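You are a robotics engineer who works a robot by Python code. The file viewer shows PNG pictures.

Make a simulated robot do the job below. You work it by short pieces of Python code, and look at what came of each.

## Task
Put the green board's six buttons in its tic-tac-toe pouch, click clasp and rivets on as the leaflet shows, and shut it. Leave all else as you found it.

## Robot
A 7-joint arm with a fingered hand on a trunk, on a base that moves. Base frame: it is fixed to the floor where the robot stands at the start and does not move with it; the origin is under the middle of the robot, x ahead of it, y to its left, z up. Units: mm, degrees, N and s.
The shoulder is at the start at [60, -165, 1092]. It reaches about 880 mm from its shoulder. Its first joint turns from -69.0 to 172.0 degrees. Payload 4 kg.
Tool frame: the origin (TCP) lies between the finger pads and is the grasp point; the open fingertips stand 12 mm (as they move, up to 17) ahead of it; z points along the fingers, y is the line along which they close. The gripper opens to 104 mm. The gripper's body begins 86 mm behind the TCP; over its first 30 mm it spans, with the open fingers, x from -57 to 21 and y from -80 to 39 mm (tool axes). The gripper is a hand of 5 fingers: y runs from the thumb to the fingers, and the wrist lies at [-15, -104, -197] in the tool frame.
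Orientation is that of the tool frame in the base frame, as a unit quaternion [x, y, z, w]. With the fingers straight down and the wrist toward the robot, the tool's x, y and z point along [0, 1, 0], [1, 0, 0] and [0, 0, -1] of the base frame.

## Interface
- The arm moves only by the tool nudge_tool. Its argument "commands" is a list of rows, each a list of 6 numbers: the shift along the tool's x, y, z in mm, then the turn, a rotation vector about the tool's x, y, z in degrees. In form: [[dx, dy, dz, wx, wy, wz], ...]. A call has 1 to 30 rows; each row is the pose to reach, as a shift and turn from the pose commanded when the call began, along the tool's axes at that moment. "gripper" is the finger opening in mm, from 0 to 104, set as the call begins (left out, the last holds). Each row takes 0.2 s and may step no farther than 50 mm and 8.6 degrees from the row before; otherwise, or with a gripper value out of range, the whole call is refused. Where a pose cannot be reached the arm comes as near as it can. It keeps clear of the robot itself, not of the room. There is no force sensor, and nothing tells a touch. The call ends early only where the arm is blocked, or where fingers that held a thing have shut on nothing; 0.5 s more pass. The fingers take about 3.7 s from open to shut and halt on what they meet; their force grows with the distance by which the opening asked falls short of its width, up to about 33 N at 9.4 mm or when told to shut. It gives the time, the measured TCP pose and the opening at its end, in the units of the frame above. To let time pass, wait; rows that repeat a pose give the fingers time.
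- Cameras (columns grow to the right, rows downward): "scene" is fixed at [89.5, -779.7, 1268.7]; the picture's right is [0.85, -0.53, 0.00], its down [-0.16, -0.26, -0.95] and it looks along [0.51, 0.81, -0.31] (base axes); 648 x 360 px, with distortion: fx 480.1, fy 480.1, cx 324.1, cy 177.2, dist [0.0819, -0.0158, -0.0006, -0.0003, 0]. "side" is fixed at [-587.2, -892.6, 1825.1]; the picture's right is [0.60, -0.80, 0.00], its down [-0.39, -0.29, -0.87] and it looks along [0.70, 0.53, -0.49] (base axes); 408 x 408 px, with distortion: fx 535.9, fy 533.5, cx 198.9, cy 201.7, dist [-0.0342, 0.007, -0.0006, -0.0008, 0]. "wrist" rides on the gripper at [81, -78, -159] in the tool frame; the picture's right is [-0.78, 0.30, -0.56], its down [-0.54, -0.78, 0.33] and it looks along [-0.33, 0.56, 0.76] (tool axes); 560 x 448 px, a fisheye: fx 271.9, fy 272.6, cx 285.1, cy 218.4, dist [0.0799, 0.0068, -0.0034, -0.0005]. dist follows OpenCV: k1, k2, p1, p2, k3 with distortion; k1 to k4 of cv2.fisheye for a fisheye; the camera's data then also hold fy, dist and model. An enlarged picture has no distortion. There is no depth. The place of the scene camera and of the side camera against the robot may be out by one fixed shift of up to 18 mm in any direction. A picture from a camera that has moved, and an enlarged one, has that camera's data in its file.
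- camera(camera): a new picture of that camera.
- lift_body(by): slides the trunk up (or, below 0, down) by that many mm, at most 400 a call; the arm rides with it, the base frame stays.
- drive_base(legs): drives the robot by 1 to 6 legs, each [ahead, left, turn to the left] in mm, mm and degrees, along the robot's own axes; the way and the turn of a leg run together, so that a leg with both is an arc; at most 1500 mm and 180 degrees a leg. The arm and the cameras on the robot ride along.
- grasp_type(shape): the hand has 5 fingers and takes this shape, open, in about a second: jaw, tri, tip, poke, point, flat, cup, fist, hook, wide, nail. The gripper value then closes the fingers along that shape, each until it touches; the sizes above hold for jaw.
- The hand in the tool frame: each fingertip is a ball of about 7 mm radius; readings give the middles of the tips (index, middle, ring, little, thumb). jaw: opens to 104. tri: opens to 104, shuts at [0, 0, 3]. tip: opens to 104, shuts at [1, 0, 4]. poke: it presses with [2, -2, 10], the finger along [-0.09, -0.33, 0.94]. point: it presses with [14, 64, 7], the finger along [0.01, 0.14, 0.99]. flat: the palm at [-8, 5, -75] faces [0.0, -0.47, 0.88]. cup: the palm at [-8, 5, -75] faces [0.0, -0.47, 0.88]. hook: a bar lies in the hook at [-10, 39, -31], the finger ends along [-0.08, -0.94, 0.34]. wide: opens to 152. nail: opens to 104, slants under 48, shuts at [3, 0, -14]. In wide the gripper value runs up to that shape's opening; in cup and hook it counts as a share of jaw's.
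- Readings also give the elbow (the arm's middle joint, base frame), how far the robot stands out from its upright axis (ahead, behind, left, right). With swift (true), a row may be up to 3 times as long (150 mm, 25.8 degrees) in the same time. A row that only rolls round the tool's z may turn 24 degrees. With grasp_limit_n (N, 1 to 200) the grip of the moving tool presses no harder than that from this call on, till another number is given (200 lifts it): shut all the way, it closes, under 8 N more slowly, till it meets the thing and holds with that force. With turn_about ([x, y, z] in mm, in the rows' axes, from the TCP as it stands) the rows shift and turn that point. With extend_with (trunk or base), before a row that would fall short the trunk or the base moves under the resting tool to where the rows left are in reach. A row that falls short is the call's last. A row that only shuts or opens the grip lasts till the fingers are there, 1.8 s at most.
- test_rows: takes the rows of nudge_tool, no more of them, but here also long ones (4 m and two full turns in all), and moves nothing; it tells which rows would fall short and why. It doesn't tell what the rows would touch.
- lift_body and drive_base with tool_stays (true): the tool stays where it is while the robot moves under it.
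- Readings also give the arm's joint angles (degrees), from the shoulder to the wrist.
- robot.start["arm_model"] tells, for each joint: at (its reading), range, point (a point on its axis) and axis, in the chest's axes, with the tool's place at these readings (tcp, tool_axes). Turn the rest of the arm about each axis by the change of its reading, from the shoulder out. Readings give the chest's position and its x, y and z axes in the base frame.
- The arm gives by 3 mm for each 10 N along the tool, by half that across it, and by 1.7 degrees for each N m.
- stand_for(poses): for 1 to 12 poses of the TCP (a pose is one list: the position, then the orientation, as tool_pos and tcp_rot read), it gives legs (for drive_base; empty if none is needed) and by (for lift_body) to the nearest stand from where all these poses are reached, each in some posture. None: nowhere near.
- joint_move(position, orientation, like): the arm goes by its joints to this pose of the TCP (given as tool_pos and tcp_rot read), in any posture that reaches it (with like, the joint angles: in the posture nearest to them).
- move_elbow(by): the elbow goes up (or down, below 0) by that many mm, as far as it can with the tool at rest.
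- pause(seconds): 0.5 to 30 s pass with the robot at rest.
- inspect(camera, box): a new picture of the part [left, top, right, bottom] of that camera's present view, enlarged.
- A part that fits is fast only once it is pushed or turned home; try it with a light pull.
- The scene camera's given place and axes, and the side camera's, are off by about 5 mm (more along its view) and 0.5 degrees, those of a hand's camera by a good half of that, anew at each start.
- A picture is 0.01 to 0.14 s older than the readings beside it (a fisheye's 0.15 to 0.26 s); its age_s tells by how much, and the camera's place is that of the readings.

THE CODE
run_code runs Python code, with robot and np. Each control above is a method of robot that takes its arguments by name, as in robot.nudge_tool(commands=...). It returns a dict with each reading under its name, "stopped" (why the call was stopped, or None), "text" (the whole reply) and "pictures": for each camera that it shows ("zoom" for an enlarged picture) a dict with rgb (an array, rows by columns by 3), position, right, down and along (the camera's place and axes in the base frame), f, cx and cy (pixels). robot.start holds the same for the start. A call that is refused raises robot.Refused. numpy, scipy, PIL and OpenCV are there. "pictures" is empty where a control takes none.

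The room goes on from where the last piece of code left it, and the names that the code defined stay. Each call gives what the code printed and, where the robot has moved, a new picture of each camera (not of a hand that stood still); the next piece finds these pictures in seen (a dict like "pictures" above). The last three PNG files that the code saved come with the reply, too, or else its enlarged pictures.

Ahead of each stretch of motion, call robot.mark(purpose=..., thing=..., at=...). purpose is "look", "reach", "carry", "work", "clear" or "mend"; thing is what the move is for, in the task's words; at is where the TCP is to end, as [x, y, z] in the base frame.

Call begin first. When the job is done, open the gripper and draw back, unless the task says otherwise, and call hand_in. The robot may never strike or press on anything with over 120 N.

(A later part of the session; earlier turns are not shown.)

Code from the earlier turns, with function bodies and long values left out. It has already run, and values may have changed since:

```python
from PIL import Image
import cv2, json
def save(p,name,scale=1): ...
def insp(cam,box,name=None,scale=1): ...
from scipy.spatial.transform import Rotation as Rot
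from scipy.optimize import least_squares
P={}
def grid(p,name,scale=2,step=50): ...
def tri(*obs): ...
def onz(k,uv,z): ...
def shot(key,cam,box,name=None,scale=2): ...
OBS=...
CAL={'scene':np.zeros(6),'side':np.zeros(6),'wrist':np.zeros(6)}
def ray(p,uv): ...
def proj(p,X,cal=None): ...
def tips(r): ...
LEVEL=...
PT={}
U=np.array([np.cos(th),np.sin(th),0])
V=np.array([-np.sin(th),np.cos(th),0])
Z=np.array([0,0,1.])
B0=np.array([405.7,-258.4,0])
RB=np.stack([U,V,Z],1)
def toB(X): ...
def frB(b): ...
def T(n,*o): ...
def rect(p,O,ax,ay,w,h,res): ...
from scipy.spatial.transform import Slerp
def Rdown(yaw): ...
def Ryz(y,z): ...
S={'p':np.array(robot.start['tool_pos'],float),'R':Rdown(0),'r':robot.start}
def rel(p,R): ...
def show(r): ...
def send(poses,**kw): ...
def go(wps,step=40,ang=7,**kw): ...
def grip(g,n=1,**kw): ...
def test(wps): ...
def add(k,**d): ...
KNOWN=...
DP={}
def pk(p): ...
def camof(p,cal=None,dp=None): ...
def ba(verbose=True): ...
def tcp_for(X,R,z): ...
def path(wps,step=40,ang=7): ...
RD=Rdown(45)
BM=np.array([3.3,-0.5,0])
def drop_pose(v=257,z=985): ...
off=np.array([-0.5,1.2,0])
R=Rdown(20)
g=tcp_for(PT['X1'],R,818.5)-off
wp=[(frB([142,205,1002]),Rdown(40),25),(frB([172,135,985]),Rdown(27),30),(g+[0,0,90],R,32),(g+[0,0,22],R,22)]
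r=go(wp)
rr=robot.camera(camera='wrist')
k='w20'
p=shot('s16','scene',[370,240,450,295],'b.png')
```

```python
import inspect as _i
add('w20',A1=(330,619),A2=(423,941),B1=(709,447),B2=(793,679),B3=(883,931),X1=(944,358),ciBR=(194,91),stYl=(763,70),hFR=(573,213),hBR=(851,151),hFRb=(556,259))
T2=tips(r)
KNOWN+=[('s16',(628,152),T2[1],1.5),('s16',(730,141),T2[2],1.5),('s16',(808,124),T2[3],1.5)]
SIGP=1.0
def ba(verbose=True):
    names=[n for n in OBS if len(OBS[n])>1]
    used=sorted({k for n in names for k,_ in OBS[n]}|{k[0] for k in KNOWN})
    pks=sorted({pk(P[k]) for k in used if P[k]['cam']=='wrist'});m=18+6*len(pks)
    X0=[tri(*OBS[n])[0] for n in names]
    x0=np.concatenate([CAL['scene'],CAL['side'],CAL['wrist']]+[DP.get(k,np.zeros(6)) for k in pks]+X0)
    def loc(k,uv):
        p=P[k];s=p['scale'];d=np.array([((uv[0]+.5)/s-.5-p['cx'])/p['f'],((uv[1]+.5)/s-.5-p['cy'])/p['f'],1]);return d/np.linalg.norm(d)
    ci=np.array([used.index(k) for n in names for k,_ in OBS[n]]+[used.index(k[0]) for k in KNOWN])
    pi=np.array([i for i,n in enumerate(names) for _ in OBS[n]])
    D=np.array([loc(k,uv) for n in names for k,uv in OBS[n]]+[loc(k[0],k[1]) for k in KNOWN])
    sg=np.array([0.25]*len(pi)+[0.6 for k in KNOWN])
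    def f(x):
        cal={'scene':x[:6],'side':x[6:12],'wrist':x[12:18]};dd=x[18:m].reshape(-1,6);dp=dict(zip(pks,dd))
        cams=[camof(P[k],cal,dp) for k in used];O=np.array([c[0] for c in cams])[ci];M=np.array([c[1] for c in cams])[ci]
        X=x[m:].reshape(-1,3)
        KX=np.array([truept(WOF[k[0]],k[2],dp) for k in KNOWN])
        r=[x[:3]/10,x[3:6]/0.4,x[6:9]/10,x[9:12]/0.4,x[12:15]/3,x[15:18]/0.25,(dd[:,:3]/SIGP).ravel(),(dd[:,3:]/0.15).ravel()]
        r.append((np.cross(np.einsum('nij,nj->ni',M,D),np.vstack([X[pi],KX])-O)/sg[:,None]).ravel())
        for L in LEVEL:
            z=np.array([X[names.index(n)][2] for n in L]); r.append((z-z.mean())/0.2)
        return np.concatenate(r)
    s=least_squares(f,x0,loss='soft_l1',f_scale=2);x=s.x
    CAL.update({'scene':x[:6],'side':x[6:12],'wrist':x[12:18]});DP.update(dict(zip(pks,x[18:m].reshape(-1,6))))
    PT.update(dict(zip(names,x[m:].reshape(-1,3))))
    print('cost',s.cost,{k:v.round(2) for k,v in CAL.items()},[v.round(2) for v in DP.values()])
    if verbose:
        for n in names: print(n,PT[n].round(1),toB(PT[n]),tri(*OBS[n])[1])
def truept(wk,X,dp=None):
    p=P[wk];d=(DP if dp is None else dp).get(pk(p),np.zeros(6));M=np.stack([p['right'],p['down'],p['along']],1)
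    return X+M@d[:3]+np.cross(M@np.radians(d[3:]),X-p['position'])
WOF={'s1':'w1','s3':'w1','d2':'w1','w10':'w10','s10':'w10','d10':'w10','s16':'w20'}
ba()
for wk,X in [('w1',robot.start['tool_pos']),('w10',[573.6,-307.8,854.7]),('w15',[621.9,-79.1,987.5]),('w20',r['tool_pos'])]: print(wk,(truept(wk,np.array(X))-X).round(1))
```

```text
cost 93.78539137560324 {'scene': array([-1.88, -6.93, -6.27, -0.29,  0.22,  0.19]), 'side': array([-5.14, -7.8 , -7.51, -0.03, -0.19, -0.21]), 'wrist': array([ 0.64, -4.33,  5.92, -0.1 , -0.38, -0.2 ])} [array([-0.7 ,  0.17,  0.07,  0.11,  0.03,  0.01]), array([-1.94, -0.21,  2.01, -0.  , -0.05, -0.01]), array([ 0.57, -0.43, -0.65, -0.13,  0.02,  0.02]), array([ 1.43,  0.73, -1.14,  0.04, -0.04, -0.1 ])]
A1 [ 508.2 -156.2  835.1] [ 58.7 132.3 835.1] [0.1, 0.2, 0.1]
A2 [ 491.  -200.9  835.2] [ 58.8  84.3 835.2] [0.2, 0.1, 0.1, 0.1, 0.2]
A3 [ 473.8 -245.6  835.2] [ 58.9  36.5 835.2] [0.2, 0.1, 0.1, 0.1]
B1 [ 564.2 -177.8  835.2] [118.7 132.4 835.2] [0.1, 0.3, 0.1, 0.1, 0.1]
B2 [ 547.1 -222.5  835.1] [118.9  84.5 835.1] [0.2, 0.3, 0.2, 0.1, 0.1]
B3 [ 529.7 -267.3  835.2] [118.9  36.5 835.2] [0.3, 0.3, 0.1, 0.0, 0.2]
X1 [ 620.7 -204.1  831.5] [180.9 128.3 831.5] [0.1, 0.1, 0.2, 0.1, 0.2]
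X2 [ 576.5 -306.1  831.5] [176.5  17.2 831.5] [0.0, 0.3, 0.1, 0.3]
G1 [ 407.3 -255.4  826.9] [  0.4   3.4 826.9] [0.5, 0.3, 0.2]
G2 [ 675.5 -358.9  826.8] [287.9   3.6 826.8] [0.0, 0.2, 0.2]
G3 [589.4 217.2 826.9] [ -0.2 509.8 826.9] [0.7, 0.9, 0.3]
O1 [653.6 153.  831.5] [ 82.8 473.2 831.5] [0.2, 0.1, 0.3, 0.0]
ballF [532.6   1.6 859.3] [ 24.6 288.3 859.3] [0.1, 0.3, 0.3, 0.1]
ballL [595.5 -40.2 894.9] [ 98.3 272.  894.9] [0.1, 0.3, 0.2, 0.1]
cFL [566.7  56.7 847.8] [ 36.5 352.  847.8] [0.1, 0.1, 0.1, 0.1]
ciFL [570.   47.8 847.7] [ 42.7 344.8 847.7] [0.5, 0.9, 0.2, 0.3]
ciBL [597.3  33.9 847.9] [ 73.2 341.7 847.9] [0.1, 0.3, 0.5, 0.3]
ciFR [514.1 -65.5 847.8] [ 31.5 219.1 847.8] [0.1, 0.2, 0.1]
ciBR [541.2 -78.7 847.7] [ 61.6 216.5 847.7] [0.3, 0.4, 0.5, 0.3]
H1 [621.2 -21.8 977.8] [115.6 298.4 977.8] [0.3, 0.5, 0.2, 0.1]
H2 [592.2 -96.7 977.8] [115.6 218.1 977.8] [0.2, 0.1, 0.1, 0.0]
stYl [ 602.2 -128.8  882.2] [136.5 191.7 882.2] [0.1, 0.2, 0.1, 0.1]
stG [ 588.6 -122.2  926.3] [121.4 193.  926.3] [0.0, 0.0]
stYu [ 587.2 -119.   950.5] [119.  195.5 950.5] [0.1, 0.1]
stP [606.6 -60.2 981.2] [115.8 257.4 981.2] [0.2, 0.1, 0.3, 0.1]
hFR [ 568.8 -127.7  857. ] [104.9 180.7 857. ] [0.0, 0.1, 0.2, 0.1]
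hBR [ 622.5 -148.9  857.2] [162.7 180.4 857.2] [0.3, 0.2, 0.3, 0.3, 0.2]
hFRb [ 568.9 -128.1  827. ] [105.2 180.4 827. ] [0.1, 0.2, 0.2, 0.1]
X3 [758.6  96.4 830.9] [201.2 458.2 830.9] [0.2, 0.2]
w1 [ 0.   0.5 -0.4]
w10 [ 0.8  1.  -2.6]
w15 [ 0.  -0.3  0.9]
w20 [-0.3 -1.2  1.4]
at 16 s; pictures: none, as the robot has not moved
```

```python
g=S['p']+np.array([-0.3,0.8,0]);g[2]=816.5
r=go([(g+[0,0,10],R,14),(g,R,5)])
p=shot('w21','wrist',[235,200,345,320],'c.png',1)
p=shot('w22','wrist',[70,160,300,440],'a.png')
k='w22';print({n:proj(k,PT[n]).round().tolist() for n in PT if (proj(k,PT[n])>0).all() and (proj(k,PT[n])<1120).all()})
```

```text
t 16.8 stopped None pos [621.4, -205.0, 821.5] B [181.9 127.6 821.5] err [0.2 2.  5. ] rot err [ 0.24 -0.45 -0.05] grip 33.0
 tips [[1.8, 24.1, -13.7], [-8.5, -3.5, -47.1], [-24.9, -6.5, -54.6], [-36.8, -8.3, -61.7], [2.1, -24.8, -14.9]] 
 q [-60.1, 139.8, 29.9, 94.1, 87.9, -17.1, 36.6] elbow [298.6, -379.2, 1209.6] chest [1.7, -2.6, 1093.1]
{'A1': [321.0, 641.0], 'A2': [434.0, 1024.0], 'B1': [751.0, 440.0], 'B2': [849.0, 702.0], 'B3': [956.0, 989.0], 'X1': [998.0, 342.0], 'ciBR': [158.0, 19.0], 'stYl': [817.0, 6.0], 'hFR': [602.0, 169.0], 'hBR': [904.0, 111.0], 'hFRb': [577.0, 229.0]}
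at 17 s; pictures: scene, wrist, side, c.png, a.png
```

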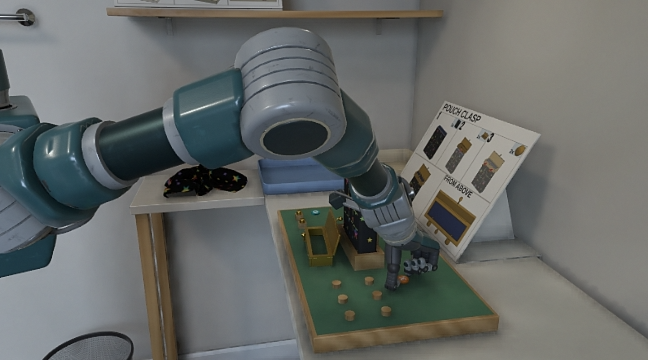

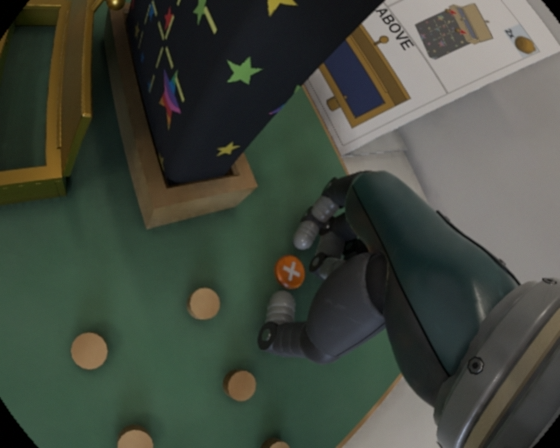

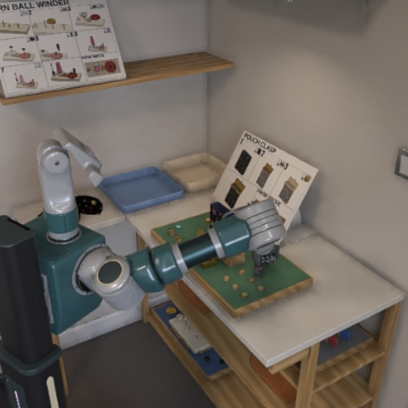

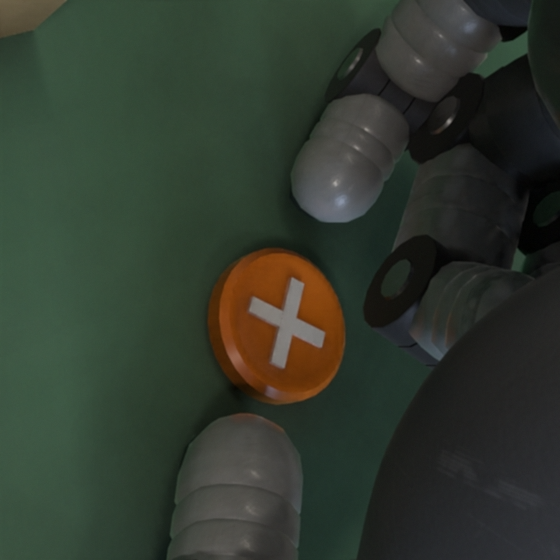

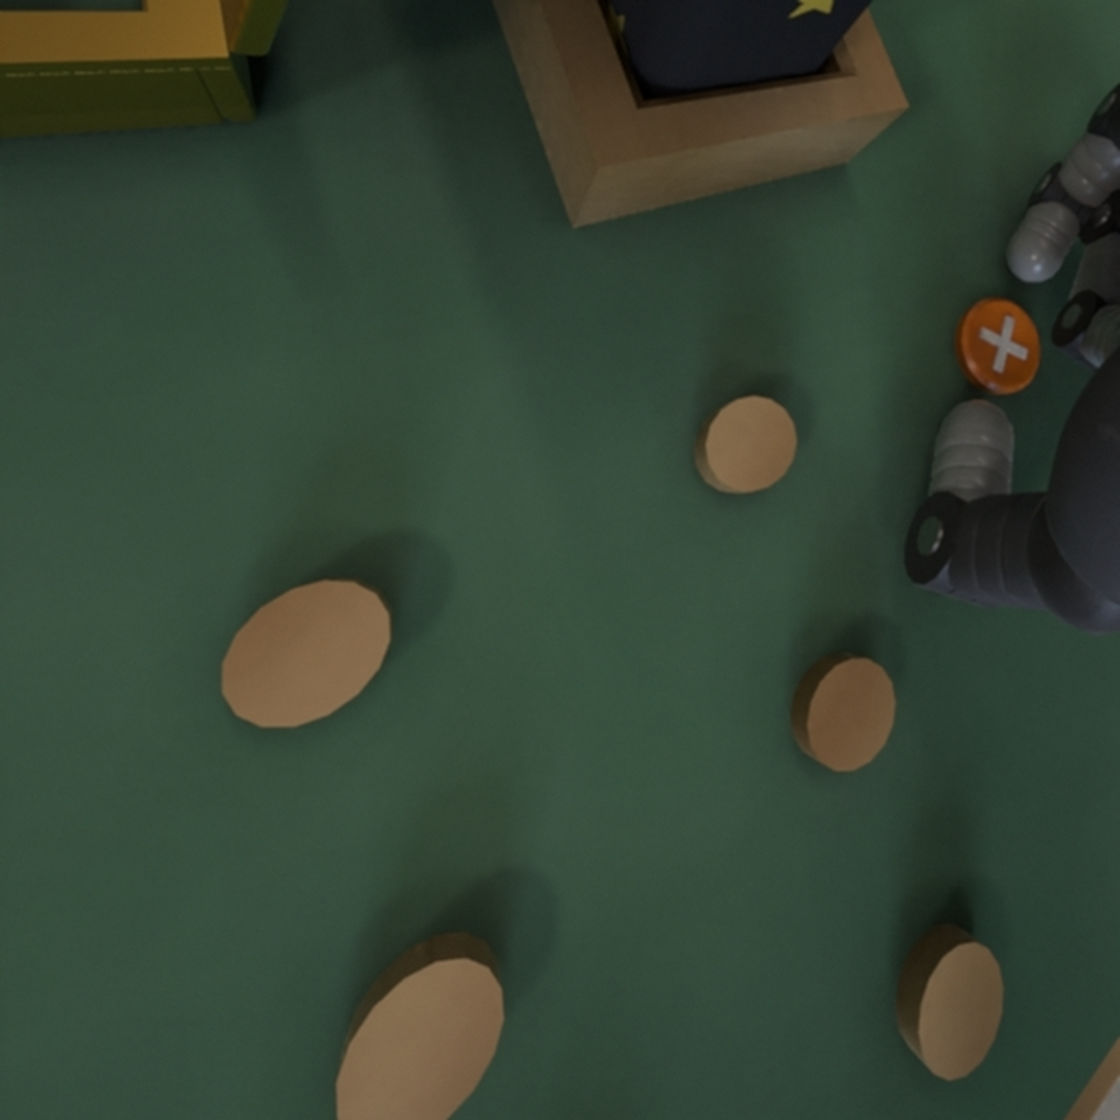

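```python
for n in OBS: OBS[n]=[o for o in OBS[n] if o[0]!='w20']
KNOWN[:]=[k for k in KNOWN if k[0]!='s16']
add('w22',A1=(307,653),B1=(751,444),B2=(850,713),B3=(959,1008),X1=(1003,344),ciBR=(147,9),hFR=(598,168),hBR=(908,106),hFRb=(574,228))
ba(False)
for wk,X in [('w1',robot.start['tool_pos']),('w10',[573.6,-307.8,854.7]),('w15',[621.9,-79.1,987.5]),('w22',r['tool_pos'])]: print(wk,(truept(wk,np.array(X))-X).round(1))
for n in ['H1','H2','G1','O1','X3']: print(n,toB(PT[n]))
r=grip(0,1,grasp_limit_n=5)
assert r['grip_width']>12
off=np.array([0,1.7,1.6])
def drop_pose(v=257,z=985): return frB([133.3,v,z])-RD.apply(BM)-off
robot.mark(purpose='carry',thing='second orange button into the pouch',at=[float(x) for x in drop_pose(225)])
p0=S['p'].copy()
wp=[(p0+[0,0,26],R,8),(p0+[0,0,110],R,28),(frB([172,138,988]),Rdown(28),30),(frB([148,185,1003]),Rdown(40),25),(drop_pose(223,992),RD,20),(drop_pose(225,985),RD,5)]
print(np.array([toB(p) for p,R_ in path(wp)]))
r=go(wp)
p=shot('w23','wrist',[190,160,390,360],'b.png')
```

```text
cost 62.883213346589216 {'scene': array([-2.57, -6.34, -2.64, -0.27,  0.27,  0.23]), 'side': array([-4.44, -6.24, -1.25,  0.01, -0.2 , -0.16]), 'wrist': array([-0.54, -3.61,  7.31,  0.03, -0.32, -0.04])} [array([-1.03,  0.25, -0.16,  0.08,  0.03, -0.01]), array([-0.75,  0.29,  0.45,  0.04, -0.13,  0.06]), array([ 1.33, -0.13, -1.52, -0.18,  0.01, -0.03]), array([ 1.43,  0.73, -1.14,  0.04, -0.04, -0.1 ]), array([ 0.44,  0.19,  0.84,  0.02, -0.09, -0.15])]
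w1 [-0.3  0.8 -0.4]
w10 [-0.1  0.7 -1.1]
w15 [-0.  -1.1  1.9]
w22 [ 0.6 -0.3 -0.6]
H1 [115.4 297.6 977.9]
H2 [115.3 217.6 977.8]
G1 [  0.3   3.7 827.7]
O1 [ 83.  472.2 832.2]
X3 [201.  457.3 831.5]
t 18.3 stopped None pos [621.5, -205.4, 821.2] B [182.1 127.3 821.2] err [0.3 1.6 4.7] rot err [ 0.31 -0.36 -0.05] grip 17.7
 tips [[4.0, 14.7, -14.0], [-8.7, -3.5, -50.8], [-24.9, -7.2, -59.2], [-35.8, -8.0, -64.9], [1.9, -16.9, -14.9]] 
 q [-60.2, 139.8, 29.9, 94.0, 88.1, -17.1, 36.5] elbow [298.6, -379.2, 1209.6] chest [1.7, -2.7, 1093.0]
[[ 182.5  125.7  819.7]
 [ 182.5  125.7  828. ]
 [ 182.5  125.7  839.3]
 [ 182.5  125.7  856.8]
 [ 182.5  125.7  886.4]
 [ 182.5  125.7  918.9]
 [ 180.7  127.6  950.9]
 [ 174.6  134.6  981.5]
 [ 166.1  147.6  994.4]
 [ 153.6  171.8 1001.7]
 [ 144.8  194.1 1001.9]
 [ 138.4  215.3  994.3]
 [ 137.1  221.5  988. ]
 [ 137.1  222.5  983.4]]
t 21.5 stopped None pos [614.1, -99.6, 984.3] B [137.1 223.3 984.3] err [0.2 0.7 0.9] rot err [ 0.15  0.06 -0.03] grip 15.7
 tips [[3.0, 14.9, -13.4], [-8.5, -3.4, -57.2], [-24.7, -6.1, -63.4], [-36.7, -6.7, -68.6], [1.9, -16.9, -14.9]] 
 q [-55.8, 140.8, 54.0, 89.7, 121.2, -41.9, -8.1] elbow [292.4, -370.2, 1237.7] chest [3.5, -2.5, 1093.2]
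at 21 s; pictures: scene, wrist, side, b.png
```

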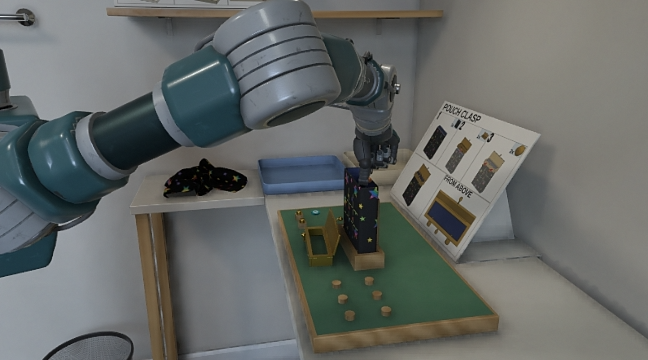

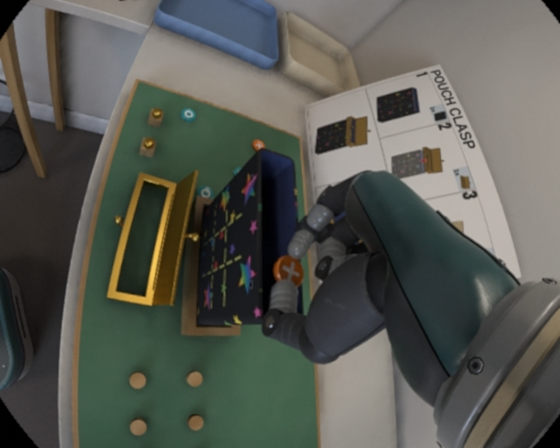

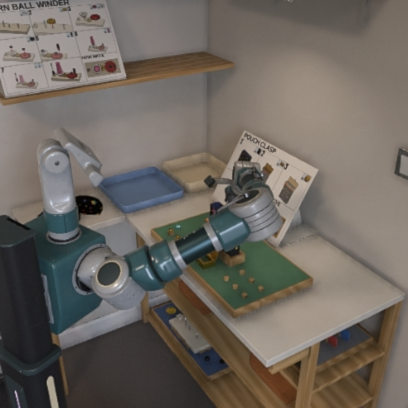

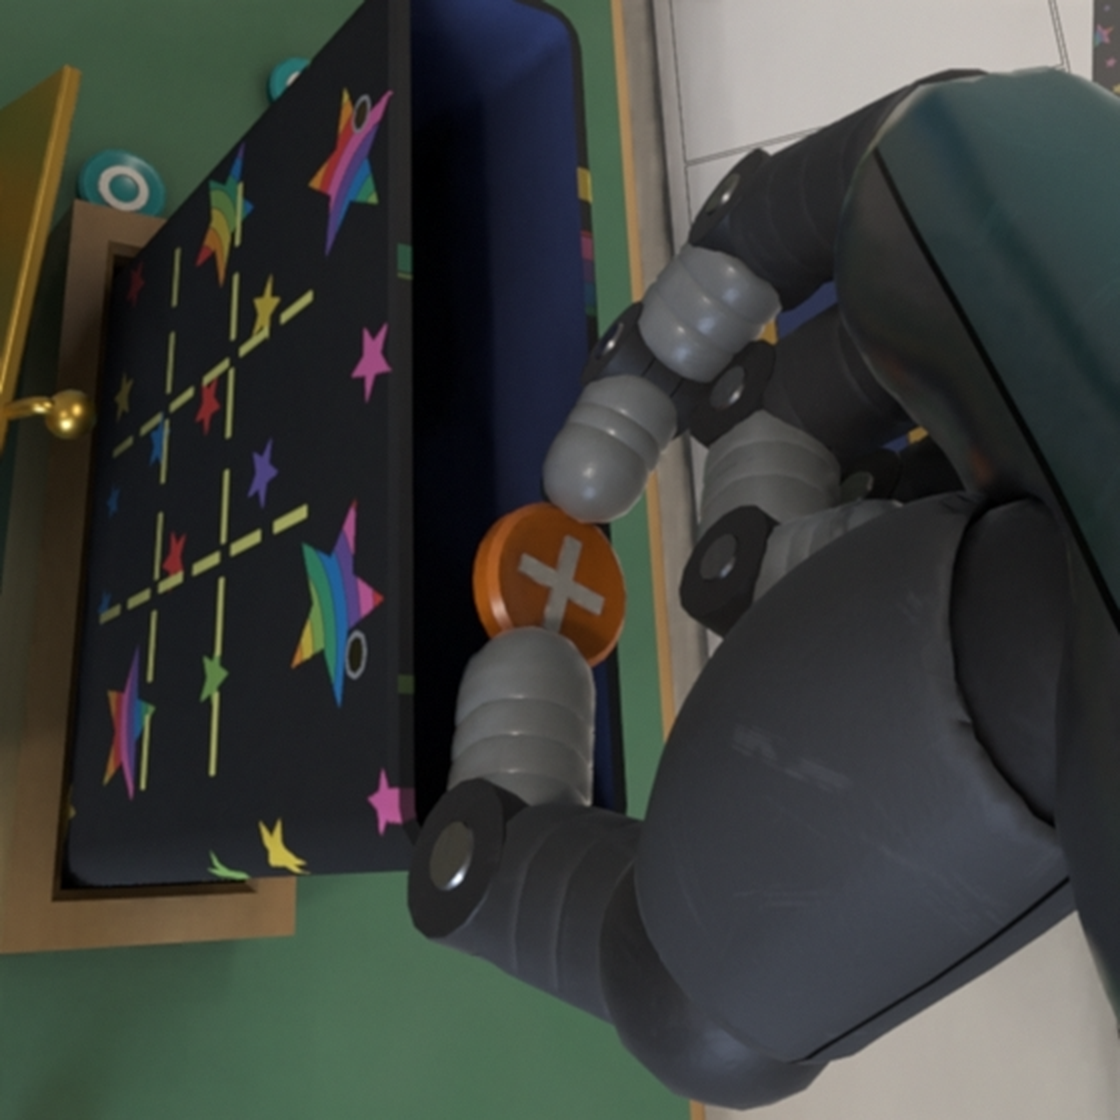

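```python
r=grip(33,1)
p=shot('s17','scene',[290,30,430,195]);P['s17']['r']=r
HN=[((2,-24,-15),(3,-43,-14),9.5),((3,-43,-14),(2,-41,-50),10),((2,-41,-50),(1,-46,-100),14),
((2,24,-14),(5,38,-20),8.5),((5,38,-20),(9,48,-40),9.5),((9,48,-40),(11,25,-82),11),
((-9,-3,-47),(-9,8,-34),8.5),((-9,8,-34),(-9,36,-40),9.5),((-9,36,-40),(-9,27,-84),10),
((-25,-6,-55),(-26,5,-41),8.5),((-26,5,-41),(-29,31,-44),9.5),((-29,31,-44),(-29,24,-86),10),
((-37,-8,-62),(-39,2,-49),8.5),((-39,2,-49),(-45,25,-48),9.5),((-45,25,-48),(-47,22,-88),10),
((10,25,-88),(-46,22,-92),12),((10,25,-88),(8,-40,-122),13),((-46,22,-92),(-42,-40,-122),13),((-18,22,-90),(-15,-40,-122),15),
((-15,-58,-137),(-15,-70,-152),36),((-15,-80,-165),(-15,-104,-197),46),
((84,-84,-167),(86,-86,-170),20),((20,-85,-165),(81,-84,-165),10)]
def spheres(H):
    C=[];Rr=[]
    for a,b,rad in H:
        a=np.array(a,float);b=np.array(b,float)
        for t in np.linspace(0,1,max(2,int(np.linalg.norm(b-a)/5))): C.append(a+(b-a)*t);Rr.append(rad)
    return np.array(C),np.array(Rr)
def overlay(k,H,name):
    p=P[k];r=p['r'];s=p['scale'];im=Image.fromarray(p['rgb']).resize((p['rgb'].shape[1]*s,p['rgb'].shape[0]*s),Image.LANCZOS)
    C,Rr=spheres(H);X=np.array(r['tool_pos'])+Rot.from_quat(r['tcp_rot']).apply(C)
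    m=np.zeros((im.height,im.width),np.uint8)
    for x,rad in zip(X,Rr):
        uv=proj(k,x);cv2.circle(m,(int(uv[0]),int(uv[1])),int(rad*p['f']*s/((x-p['position'])@p['along'])),255,-1)
    a=np.array(im);cs,_=cv2.findContours(m,cv2.RETR_LIST,cv2.CHAIN_APPROX_NONE);cv2.drawContours(a,cs,-1,(255,0,0),1);save(a,name)
overlay('s15',HN,'a.png');overlay('s17',HN,'b.png');overlay('d12',HN,'c.png')
```

```text
t 23.0 stopped None pos [614.2, -99.6, 984.5] B [137.2 223.3 984.5] err [0.3 0.7 1.1] rot err [ 0.21 -0.09 -0.03] grip 32.5
 tips [[2.3, 24.1, -13.3], [-8.5, -3.9, -47.8], [-24.1, -7.4, -57.0], [-37.4, -8.2, -63.9], [1.7, -24.8, -15.5]] 
 q [-55.8, 140.7, 54.0, 89.7, 121.2, -41.8, -8.1] elbow [292.4, -370.2, 1237.7] chest [3.5, -2.4, 1093.2]
at 23 s; pictures: scene, wrist, side, a.png, b.png, c.png
```

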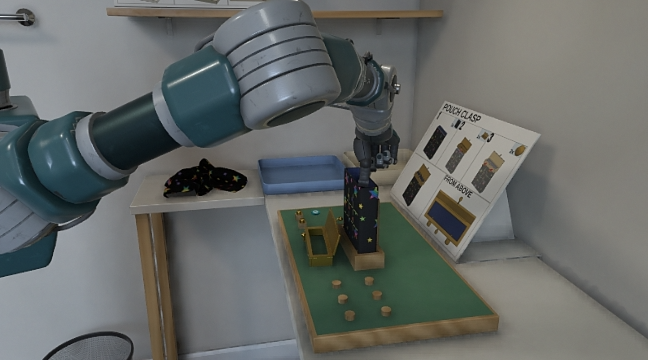

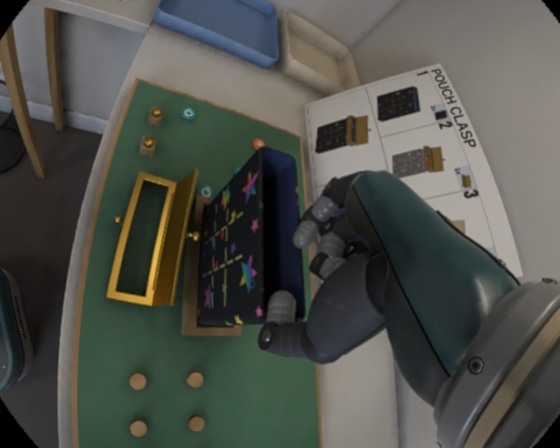

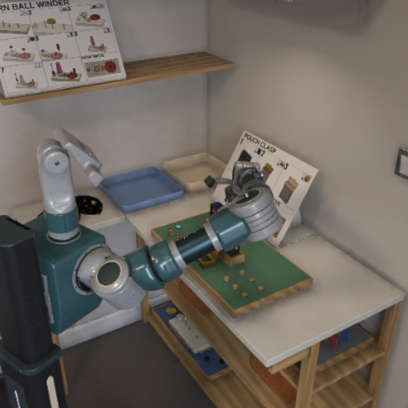

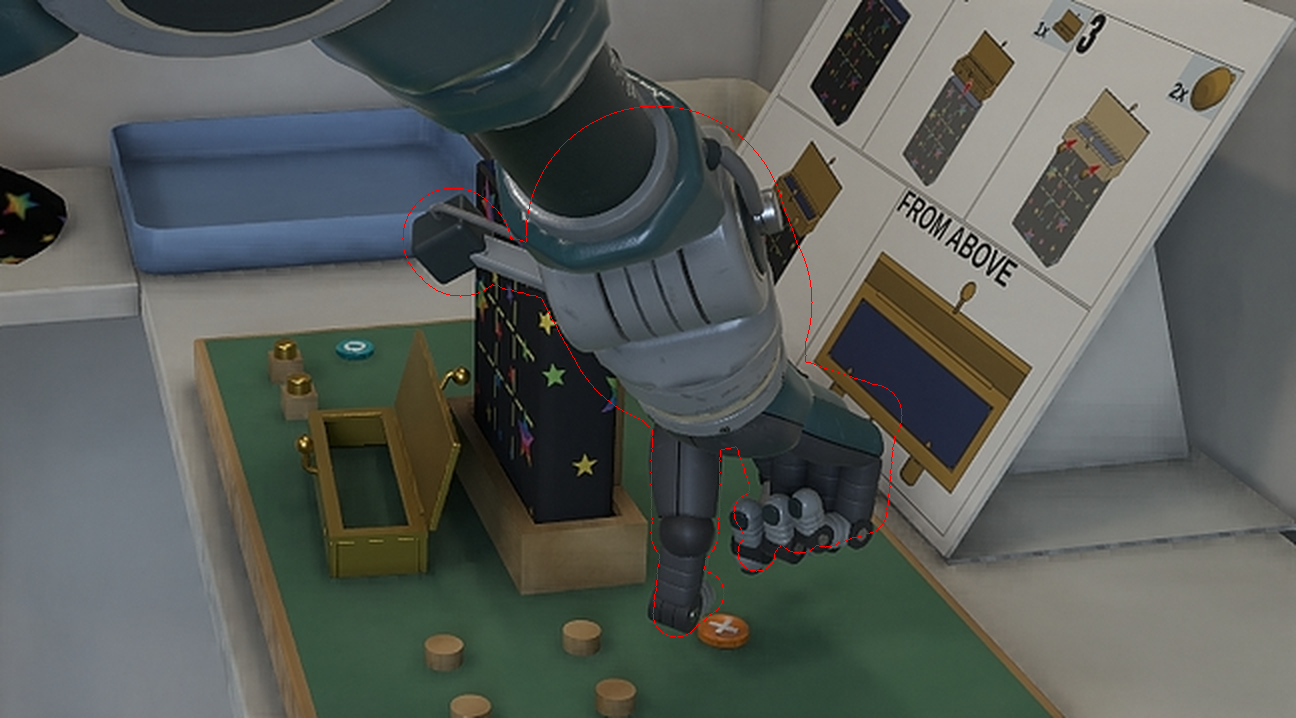

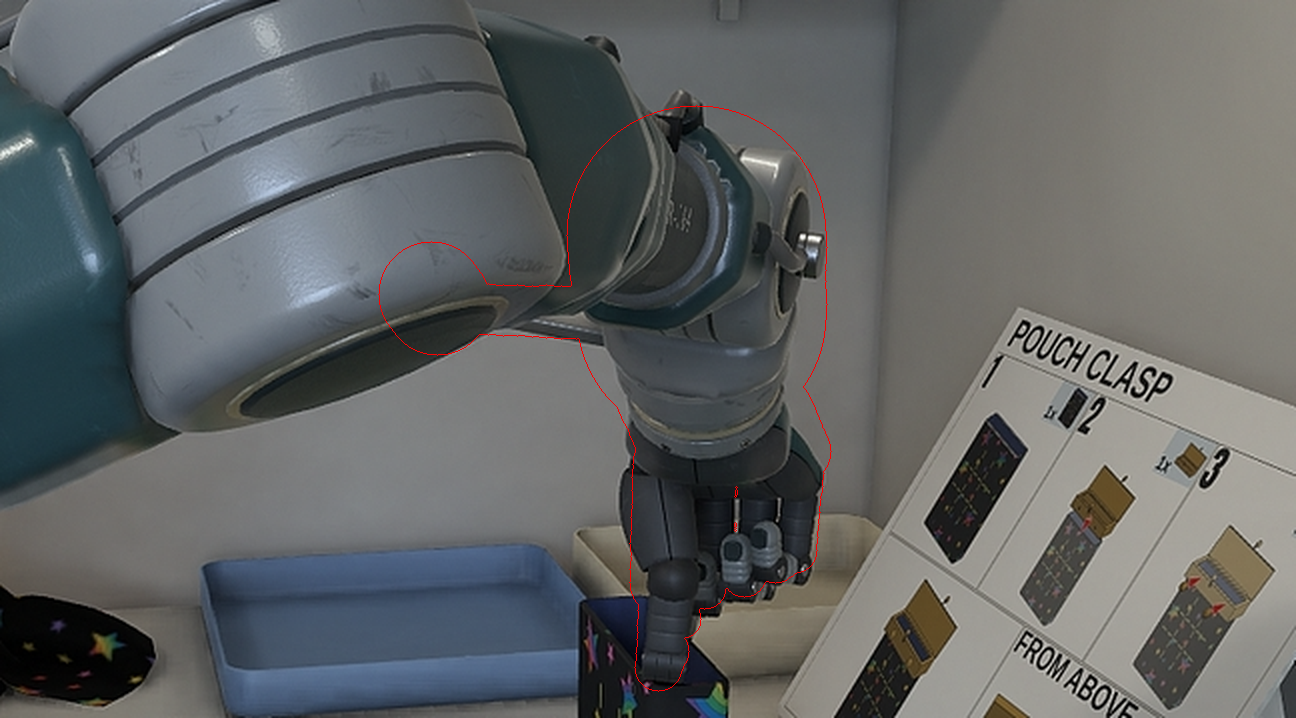

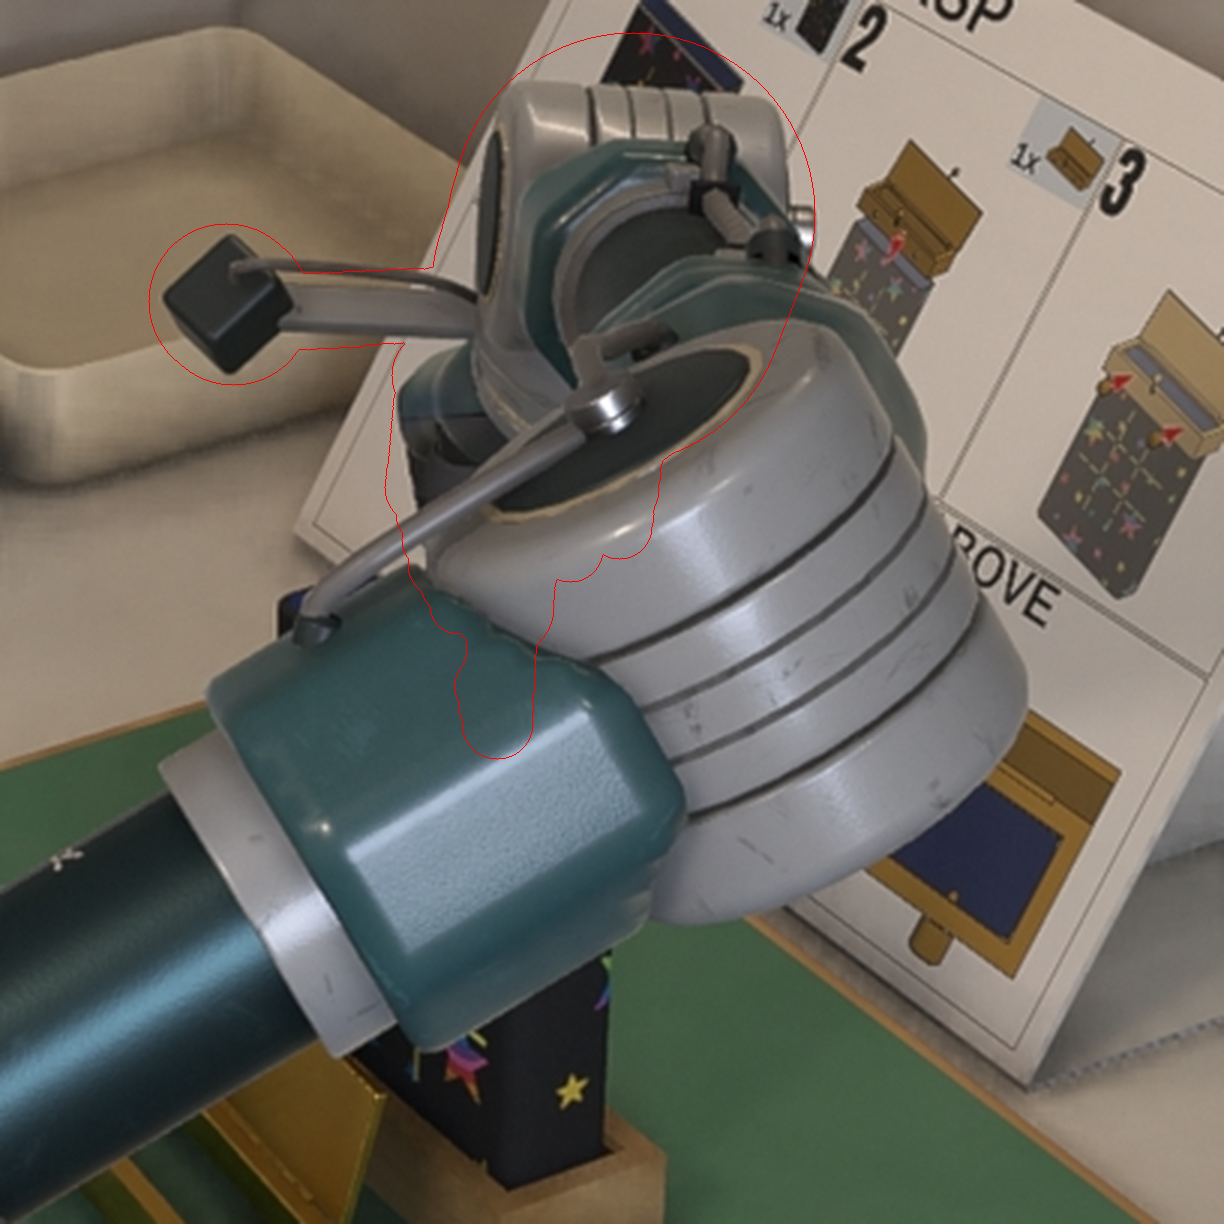

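```python
def box(lo,hi): lo=np.array(lo,float);hi=np.array(hi,float);return ((lo+hi)/2,np.eye(3),(hi-lo)/2)
cc=np.mean([toB(PT[n]) for n in ['ciFL','ciBL','ciFR','ciBR']],0);e=toB(PT['ciFL'])+toB(PT['ciBL'])-toB(PT['ciFR'])-toB(PT['ciBR']);ca=np.degrees(np.arctan2(-e[0],e[1]));print('clasp',cc,ca)
Rc=Rot.from_euler('z',ca,degrees=True).as_matrix();Rl=Rc@Rot.from_euler('y',15,degrees=True).as_matrix()
ENV={'pouch':box([115,191,828],[151.5,324,987.5]),'back':box([151,195,828],[162,320,960]),'holder':box([104.5,180,828],[162.5,335.5,858]),
'clasp':(cc+[0,0,-10],Rc,np.array([22.5,70.7,10.3])),'lid':(cc+Rc@[22.3,0,0]+Rl@[2,0,22.3],Rl,np.array([2,70.7,22.5])),
'ballF':(toB(PT['ballF']),np.eye(3),np.ones(3)*4.5),'ballL':(toB(PT['ballL']),np.eye(3),np.ones(3)*4.5),
'r1':box([29,386,828],[48,405,850.5]),'r2':box([29,434,828],[48,453,850.5]),
'leaf':(np.array([403,420,935.]),Rot.from_euler('y',29.2,degrees=True).as_matrix(),np.array([3,210,150.]))}
def clear(p,R,H=None,skip=()):
    C,Rr=spheres(H or HN);X=(np.array(p)+R.apply(C)-B0)@RB;out={}
    for n,(c,M,h) in ENV.items():
        if n in skip: continue
        q=np.abs((X-c)@M)-h;d=np.linalg.norm(np.maximum(q,0),axis=1)+np.minimum(q.max(1),0)-Rr
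        out[n]=(round(float(d.min()),1),C[d.argmin()].round().tolist())
    return sorted(out.items(),key=lambda kv:kv[1][0])
def chk(wp,H=None,skip=(),tst=True,**kw):
    ps=path(wp,**kw)
    for p,R in ps: print(toB(p),clear(p,R,H,skip)[:2])
    if tst: print(robot.test_rows(commands=[[float(x) for x in rel(*w)] for w in ps[:30]])['text'].split('fingertips')[0])
PT['O2']=onz('w15',(300,155),832.3);PT['O3']=onz('w15',(113,263),832.3)
print(toB(PT['O2']),toB(PT['O3']),toB(onz('w23',(123,187),832.3)))
for n in ['O2','X3','O1']:
    for yaw in [-30,-21,-10,0,10,20]:
        R=Rdown(yaw);print(n,yaw,clear(tcp_for(PT[n],R,821),R)[:2])
off=np.array([0.2,1.2,0])
R=Rdown(-21);g=tcp_for(PT['O2'],R,817)-off
wp=[(frB([142,280,1000]),Rdown(20),25),(frB([165,380,995]),Rdown(-12),30),(g+[0,0,110],R,30),(g+[0,0,30],R,28),(g+[0,0,22],R,6)]
chk(wp)
```

```text
clasp [ 52.4  280.15 848.25] -5.25641494144523
[171.3 395.6 832.3] [122.4 352.6 832.3] [121.4 353.3 832.3]
O2 -30 [('holder', (13.3, [-39.0, 2.0, -49.0])), ('pouch', (14.3, [-44.0, -9.0, -107.0]))]
O2 -21 [('pouch', (12.7, [-15.0, -80.0, -165.0])), ('holder', (15.4, [-39.0, 2.0, -49.0]))]
O2 -10 [('pouch', (-2.8, [-15.0, -80.0, -165.0])), ('back', (12.4, [-42.0, -35.0, -120.0]))]
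O2 0 [('pouch', (-17.0, [-15.0, -80.0, -165.0])), ('back', (6.9, [-42.0, -40.0, -122.0]))]
O2 10 [('pouch', (-30.8, [-15.0, -83.0, -170.0])), ('back', (0.7, [-15.0, -58.0, -137.0]))]
O2 20 [('pouch', (-41.1, [-15.0, -83.0, -170.0])), ('back', (-9.3, [-15.0, -64.0, -144.0]))]
X3 -30 [('holder', (78.9, [-39.0, 2.0, -49.0])), ('pouch', (80.9, [-43.0, -24.0, -114.0]))]
X3 -21 [('pouch', (69.6, [-15.0, -80.0, -165.0])), ('back', (79.5, [-42.0, -35.0, -120.0]))]
X3 -10 [('pouch', (53.5, [-15.0, -90.0, -179.0])), ('back', (64.7, [-15.0, -80.0, -165.0]))]
X3 0 [('pouch', (38.8, [-15.0, -97.0, -188.0])), ('back', (51.5, [-15.0, -80.0, -165.0]))]
X3 10 [('pouch', (25.4, [-15.0, -101.0, -192.0])), ('back', (39.7, [-15.0, -80.0, -165.0]))]
X3 20 [('pouch', (14.2, [-15.0, -101.0, -192.0])), ('back', (30.0, [-15.0, -83.0, -170.0]))]
O1 -30 [('r2', (14.9, [2.0, -34.0, -14.0])), ('r1', (35.4, [-39.0, 2.0, -49.0]))]
O1 -21 [('r2', (9.3, [2.0, -42.0, -32.0])), ('r1', (40.1, [-39.0, 2.0, -49.0]))]
O1 -10 [('r2', (1.3, [3.0, -42.0, -26.0])), ('r1', (46.6, [-37.0, -8.0, -62.0]))]
O1 0 [('r2', (-5.7, [3.0, -42.0, -26.0])), ('r1', (42.0, [2.0, -41.0, -50.0]))]
O1 10 [('r2', (-11.6, [3.0, -43.0, -14.0])), ('r1', (35.7, [3.0, -43.0, -14.0]))]
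O1 20 [('r2', (-7.3, [3.0, -43.0, -14.0])), ('r1', (29.7, [3.0, -43.0, -14.0]))]
[137.6 236.5 990.1] [('pouch', (6.7, [3.0, -43.0, -14.0])), ('back', (35.7, [2.0, 24.0, -14.0]))]
[138.9 251.8 995.7] [('pouch', (12.7, [3.0, -43.0, -14.0])), ('back', (41.2, [2.0, 24.0, -14.0]))]
[140.7 268.4 999.3] [('pouch', (16.6, [3.0, -43.0, -14.0])), ('back', (44.8, [2.0, 24.0, -14.0]))]
[ 142.9  286.6 1000. ] [('pouch', (17.5, [2.0, -34.0, -14.0])), ('back', (45.5, [2.0, 24.0, -14.0]))]
[147.  310.1 999.6] [('pouch', (16.8, [3.0, -43.0, -14.0])), ('back', (45.5, [2.0, 24.0, -14.0]))]
[152.6 336.1 998.8] [('pouch', (15.5, [3.0, -43.0, -14.0])), ('back', (48.8, [2.0, -24.0, -15.0]))]
[158.5 359.8 997.6] [('pouch', (24.8, [3.0, -43.0, -14.0])), ('back', (55.2, [2.0, -24.0, -15.0]))]
[163.6 376.7 995.7] [('pouch', (42.1, [3.0, -43.0, -14.0])), ('back', (65.4, [2.0, -24.0, -15.0]))]
[167.6 384.9 985. ] [('pouch', (46.8, [-39.0, 2.0, -49.0])), ('back', (66.4, [2.0, -24.0, -15.0]))]
[171.1 390.5 951. ] [('pouch', (28.9, [-39.0, 2.0, -49.0])), ('back', (43.2, [-39.0, 2.0, -49.0]))]
[172.  391.9 918.4] [('pouch', (24.9, [-37.0, -8.0, -62.0])), ('back', (26.4, [-39.0, 2.0, -49.0]))]
[172.  391.9 885.6] [('pouch', (13.2, [-44.0, -14.0, -110.0])), ('back', (25.6, [-39.0, 2.0, -49.0]))]
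[172.  391.9 857.1] [('pouch', (11.6, [-43.0, -19.0, -112.0])), ('back', (15.2, [-44.0, -9.0, -107.0]))]
[172.  391.9 843.8] [('pouch', (11.6, [-43.0, -19.0, -112.0])), ('back', (14.9, [-44.0, -9.0, -107.0]))]
[172.  391.9 839. ] [('pouch', (11.6, [-43.0, -19.0, -112.0])), ('back', (14.9, [-44.0, -9.0, -107.0]))]
would fall short: row 4, 5, 6, 7, 8, 9, 10, 11, 12, 13, 14, 15 (row 4: joint 1, 2 at its end (1 is at the shoulder); short by 6.0 mm and 2.0 degrees; another posture of the arm reaches the last pose; with extend_with the robot looks for a place from which the rows are in reach)
at 23 s; pictures: scene, wrist, side
```

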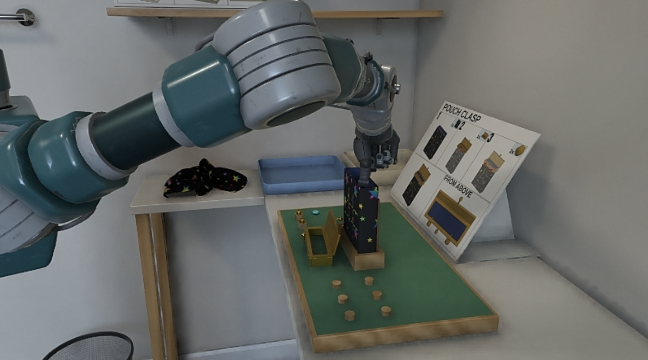

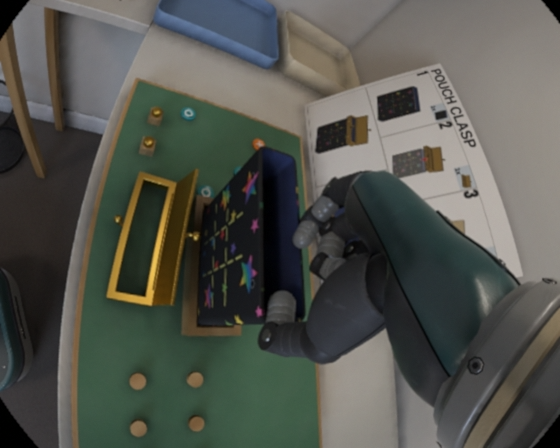

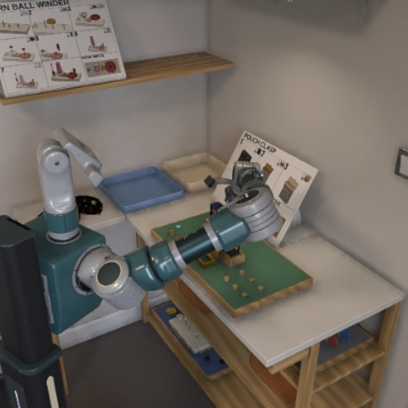

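```python
AM=robot.start['arm_model'];Q0=np.array(AM['at']);LIM=np.array(AM['range']);AP=np.array(AM['point']);AX=np.array(AM['axis']);AX/=np.linalg.norm(AX,axis=1)[:,None]
TA=Rot.from_matrix(np.array(AM['tool_axes']).T).as_matrix()
def rod(a,t):
    K=np.array([[0,-a[2],a[1]],[a[2],0,-a[0]],[-a[1],a[0],0]]);return np.eye(3)+np.sin(t)*K+(1-np.cos(t))*K@K
def fk(q,ch):
    M=rod(Z,np.radians(ch[3]));t=np.array(ch[:3],float);ps=[];ax=[]
    for i in range(7):
        ps.append(M@AP[i]+t);ax.append(M@AX[i]);Ri=rod(AX[i],np.radians(q[i]-Q0[i]));t=t+M@(AP[i]-Ri@AP[i]);M=M@Ri
    return M@np.array(AM['tcp'])+t,M@TA,np.array(ps),np.array(ax)
def ik(p,R,q,ch,it=25):
    q=np.array(q,float);Rm=R.as_matrix()
    for _ in range(it):
        x,M,ps,ax=fk(q,ch);e=np.r_[(p-x)/300,Rot.from_matrix(Rm@M.T).as_rotvec()]
        J=np.vstack([np.cross(ax,x-ps).T/300,ax.T]);Ji=J.T@np.linalg.inv(J@J.T+1e-3*np.eye(6))
        g=np.maximum(0,LIM[:,0]+20-q)-np.maximum(0,q-LIM[:,1]+20)
        dq=np.degrees(Ji@e)+(np.eye(7)-np.linalg.pinv(J)@J)@g*0.1
        q=np.clip(q+np.clip(dq,-8,8),LIM[:,0],LIM[:,1])
        if np.abs(dq).max()<0.05:break
    x,M,ps,ax=fk(q,ch)
    return q,np.linalg.norm(p-x)+3*np.degrees(Rot.from_matrix(Rm@M.T).magnitude()),ps
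ch=r['chest position']+[0.2];q=r['joint angles'];x,M,ps,ax=fk(q,ch);print(x,r['tool_pos'],ps[3],r['elbow'])
def sim(seq,ch,q,p0,R0,verbose=False):
    q,e,_=ik(p0,R0,q,ch,200);out=[]
    for n,p,R in seq:
        k=int(max(np.linalg.norm(p-p0)/50,np.degrees((R0.inv()*R).magnitude())/12))+1;sl=Slerp([0,1],Rot.concatenate([R0,R]));em=0;mm=99
        for t in np.linspace(0,1,k+1)[1:]:
            q,e,ps=ik(p0+(p-p0)*t,sl(t),q,ch,12);em=max(em,e);mm=min(mm,np.minimum(q-LIM[:,0],LIM[:,1]-q).min())
        out.append((n,round(em),round(mm)))
        if verbose: print(n,round(em,1),round(mm),q.round(),'elbow',toB(ps[3]).round(),'wrist',toB(ps[5]).round())
        p0,R0=p,R
    return out
Rroll=lambda ax,a,R:Rot.from_rotvec(np.radians(a)*ax)*R
DR=('drop',frB([135,280,985]),Rdown(0))
seq=[('O2up',frB([171,393,1000]),Rdown(-25)),('O2',frB([171,393,821]),Rdown(-25)),DR,('X3',frB([201,455,821]),Rdown(-10)),DR,('O1',frB([83,470,821]),Rdown(-30)),DR,
('O3',frB([150,353,821]),Rroll(U,-28,Rdown(-21))),DR,('clasp',frB([52,280,825]),Rroll(V,-25,Rdown(64))),('claspon',frB([133,257,990]),Rroll(V,-25,Rdown(69))),
('riv',frB([38,443,848]),Rdown(69)),('ins',frB([100,297,978]),Ryz(V-Z,U)),('riv',frB([38,395,848]),Rdown(69)),('ins',frB([100,217,978]),Ryz(V-Z,U))]
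for du,dv,hd,dz in [(0,0,0,0),(0,200,0,0),(40,200,0,0),(40,250,0,0),(40,200,0,-80),(40,200,15,0),(40,200,15,-80),(60,150,25,-60),(60,100,30,-60),(60,250,0,-60)]:
    c=np.array(ch[:3])+U*du+V*dv+Z*dz
    print((du,dv,hd,dz),[(e,m) for n,e,m in sim(seq,list(c)+[hd],q,S['p'],S['R'])])
p=robot.start['pictures']['scene']
pp=shot('s18','scene',[0,150,330,360],'a.png')
pp=shot('d14','side',[0,180,228,408],'b.png',3)
```

```text
[615.35892434 -93.54701695 986.52663008] [614.2, -99.6, 984.5] [ 297.15810121 -364.61964241 1238.4445494 ] [292.4, -370.2, 1237.7]
(0, 0, 0, 0) [(310, 0), (368, 0), (299, 0), (420, 0), (362, 0), (462, 0), (393, 0), (414, 0), (319, 0), (31, 0), (17, 0), (273, 0), (249, 0), (200, 0), (166, 0)]
(0, 200, 0, 0) [(19, 0), (63, 0), (0, 1), (146, 0), (43, 0), (165, 0), (80, 0), (130, 0), (9, 0), (0, 15), (10, 0), (38, 0), (117, 0), (0, 2), (0, 3)]
(40, 200, 0, 0) [(9, 0), (43, 0), (0, 2), (118, 0), (15, 0), (164, 0), (78, 0), (116, 0), (3, 0), (0, 11), (11, 0), (50, 0), (103, 0), (9, 0), (53, 0)]
(40, 250, 0, 0) [(0, 2), (0, 2), (0, 9), (38, 0), (0, 4), (88, 0), (5, 0), (45, 0), (0, 6), (0, 11), (0, 14), (0, 8), (51, 0), (37, 0), (40, 0)]
(40, 200, 0, -80) [(18, 0), (2, 0), (0, 6), (53, 0), (0, 2), (108, 0), (30, 0), (54, 0), (0, 4), (0, 9), (0, 13), (0, 9), (21, 0), (0, 1), (42, 0)]
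(40, 200, 15, 0) [(204, 18), (511, 5), (399, 9), (0, 6), (0, 13), (2, 0), (0, 8), (0, 4), (0, 15), (0, 6), (0, 8), (0, 13), (111, 0), (92, 0), (114, 0)]
(40, 200, 15, -80) [(0, 12), (0, 14), (0, 22), (0, 10), (0, 17), (0, 3), (0, 11), (0, 9), (0, 19), (0, 3), (0, 8), (0, 23), (87, 0), (62, 0), (81, 0)]
(60, 150, 25, -60) [(0, 12), (0, 18), (0, 11), (0, 13), (0, 13), (0, 4), (0, 13), (0, 10), (0, 16), (29, 0), (0, 1), (0, 16), (145, 0), (108, 0), (171, 0)]
(60, 100, 30, -60) [(0, 12), (0, 17), (0, 17), (0, 13), (0, 17), (0, 3), (0, 11), (0, 9), (0, 17), (34, 0), (0, 0), (0, 17), (127, 0), (220, 0), (182, 0)]
(60, 250, 0, -60) [(0, 2), (0, 4), (0, 12), (0, 0), (0, 7), (41, 0), (0, 3), (6, 0), (0, 10), (0, 6), (0, 10), (0, 13), (94, 0), (71, 0), (69, 0)]
at 23 s; pictures: a.png, b.png
```

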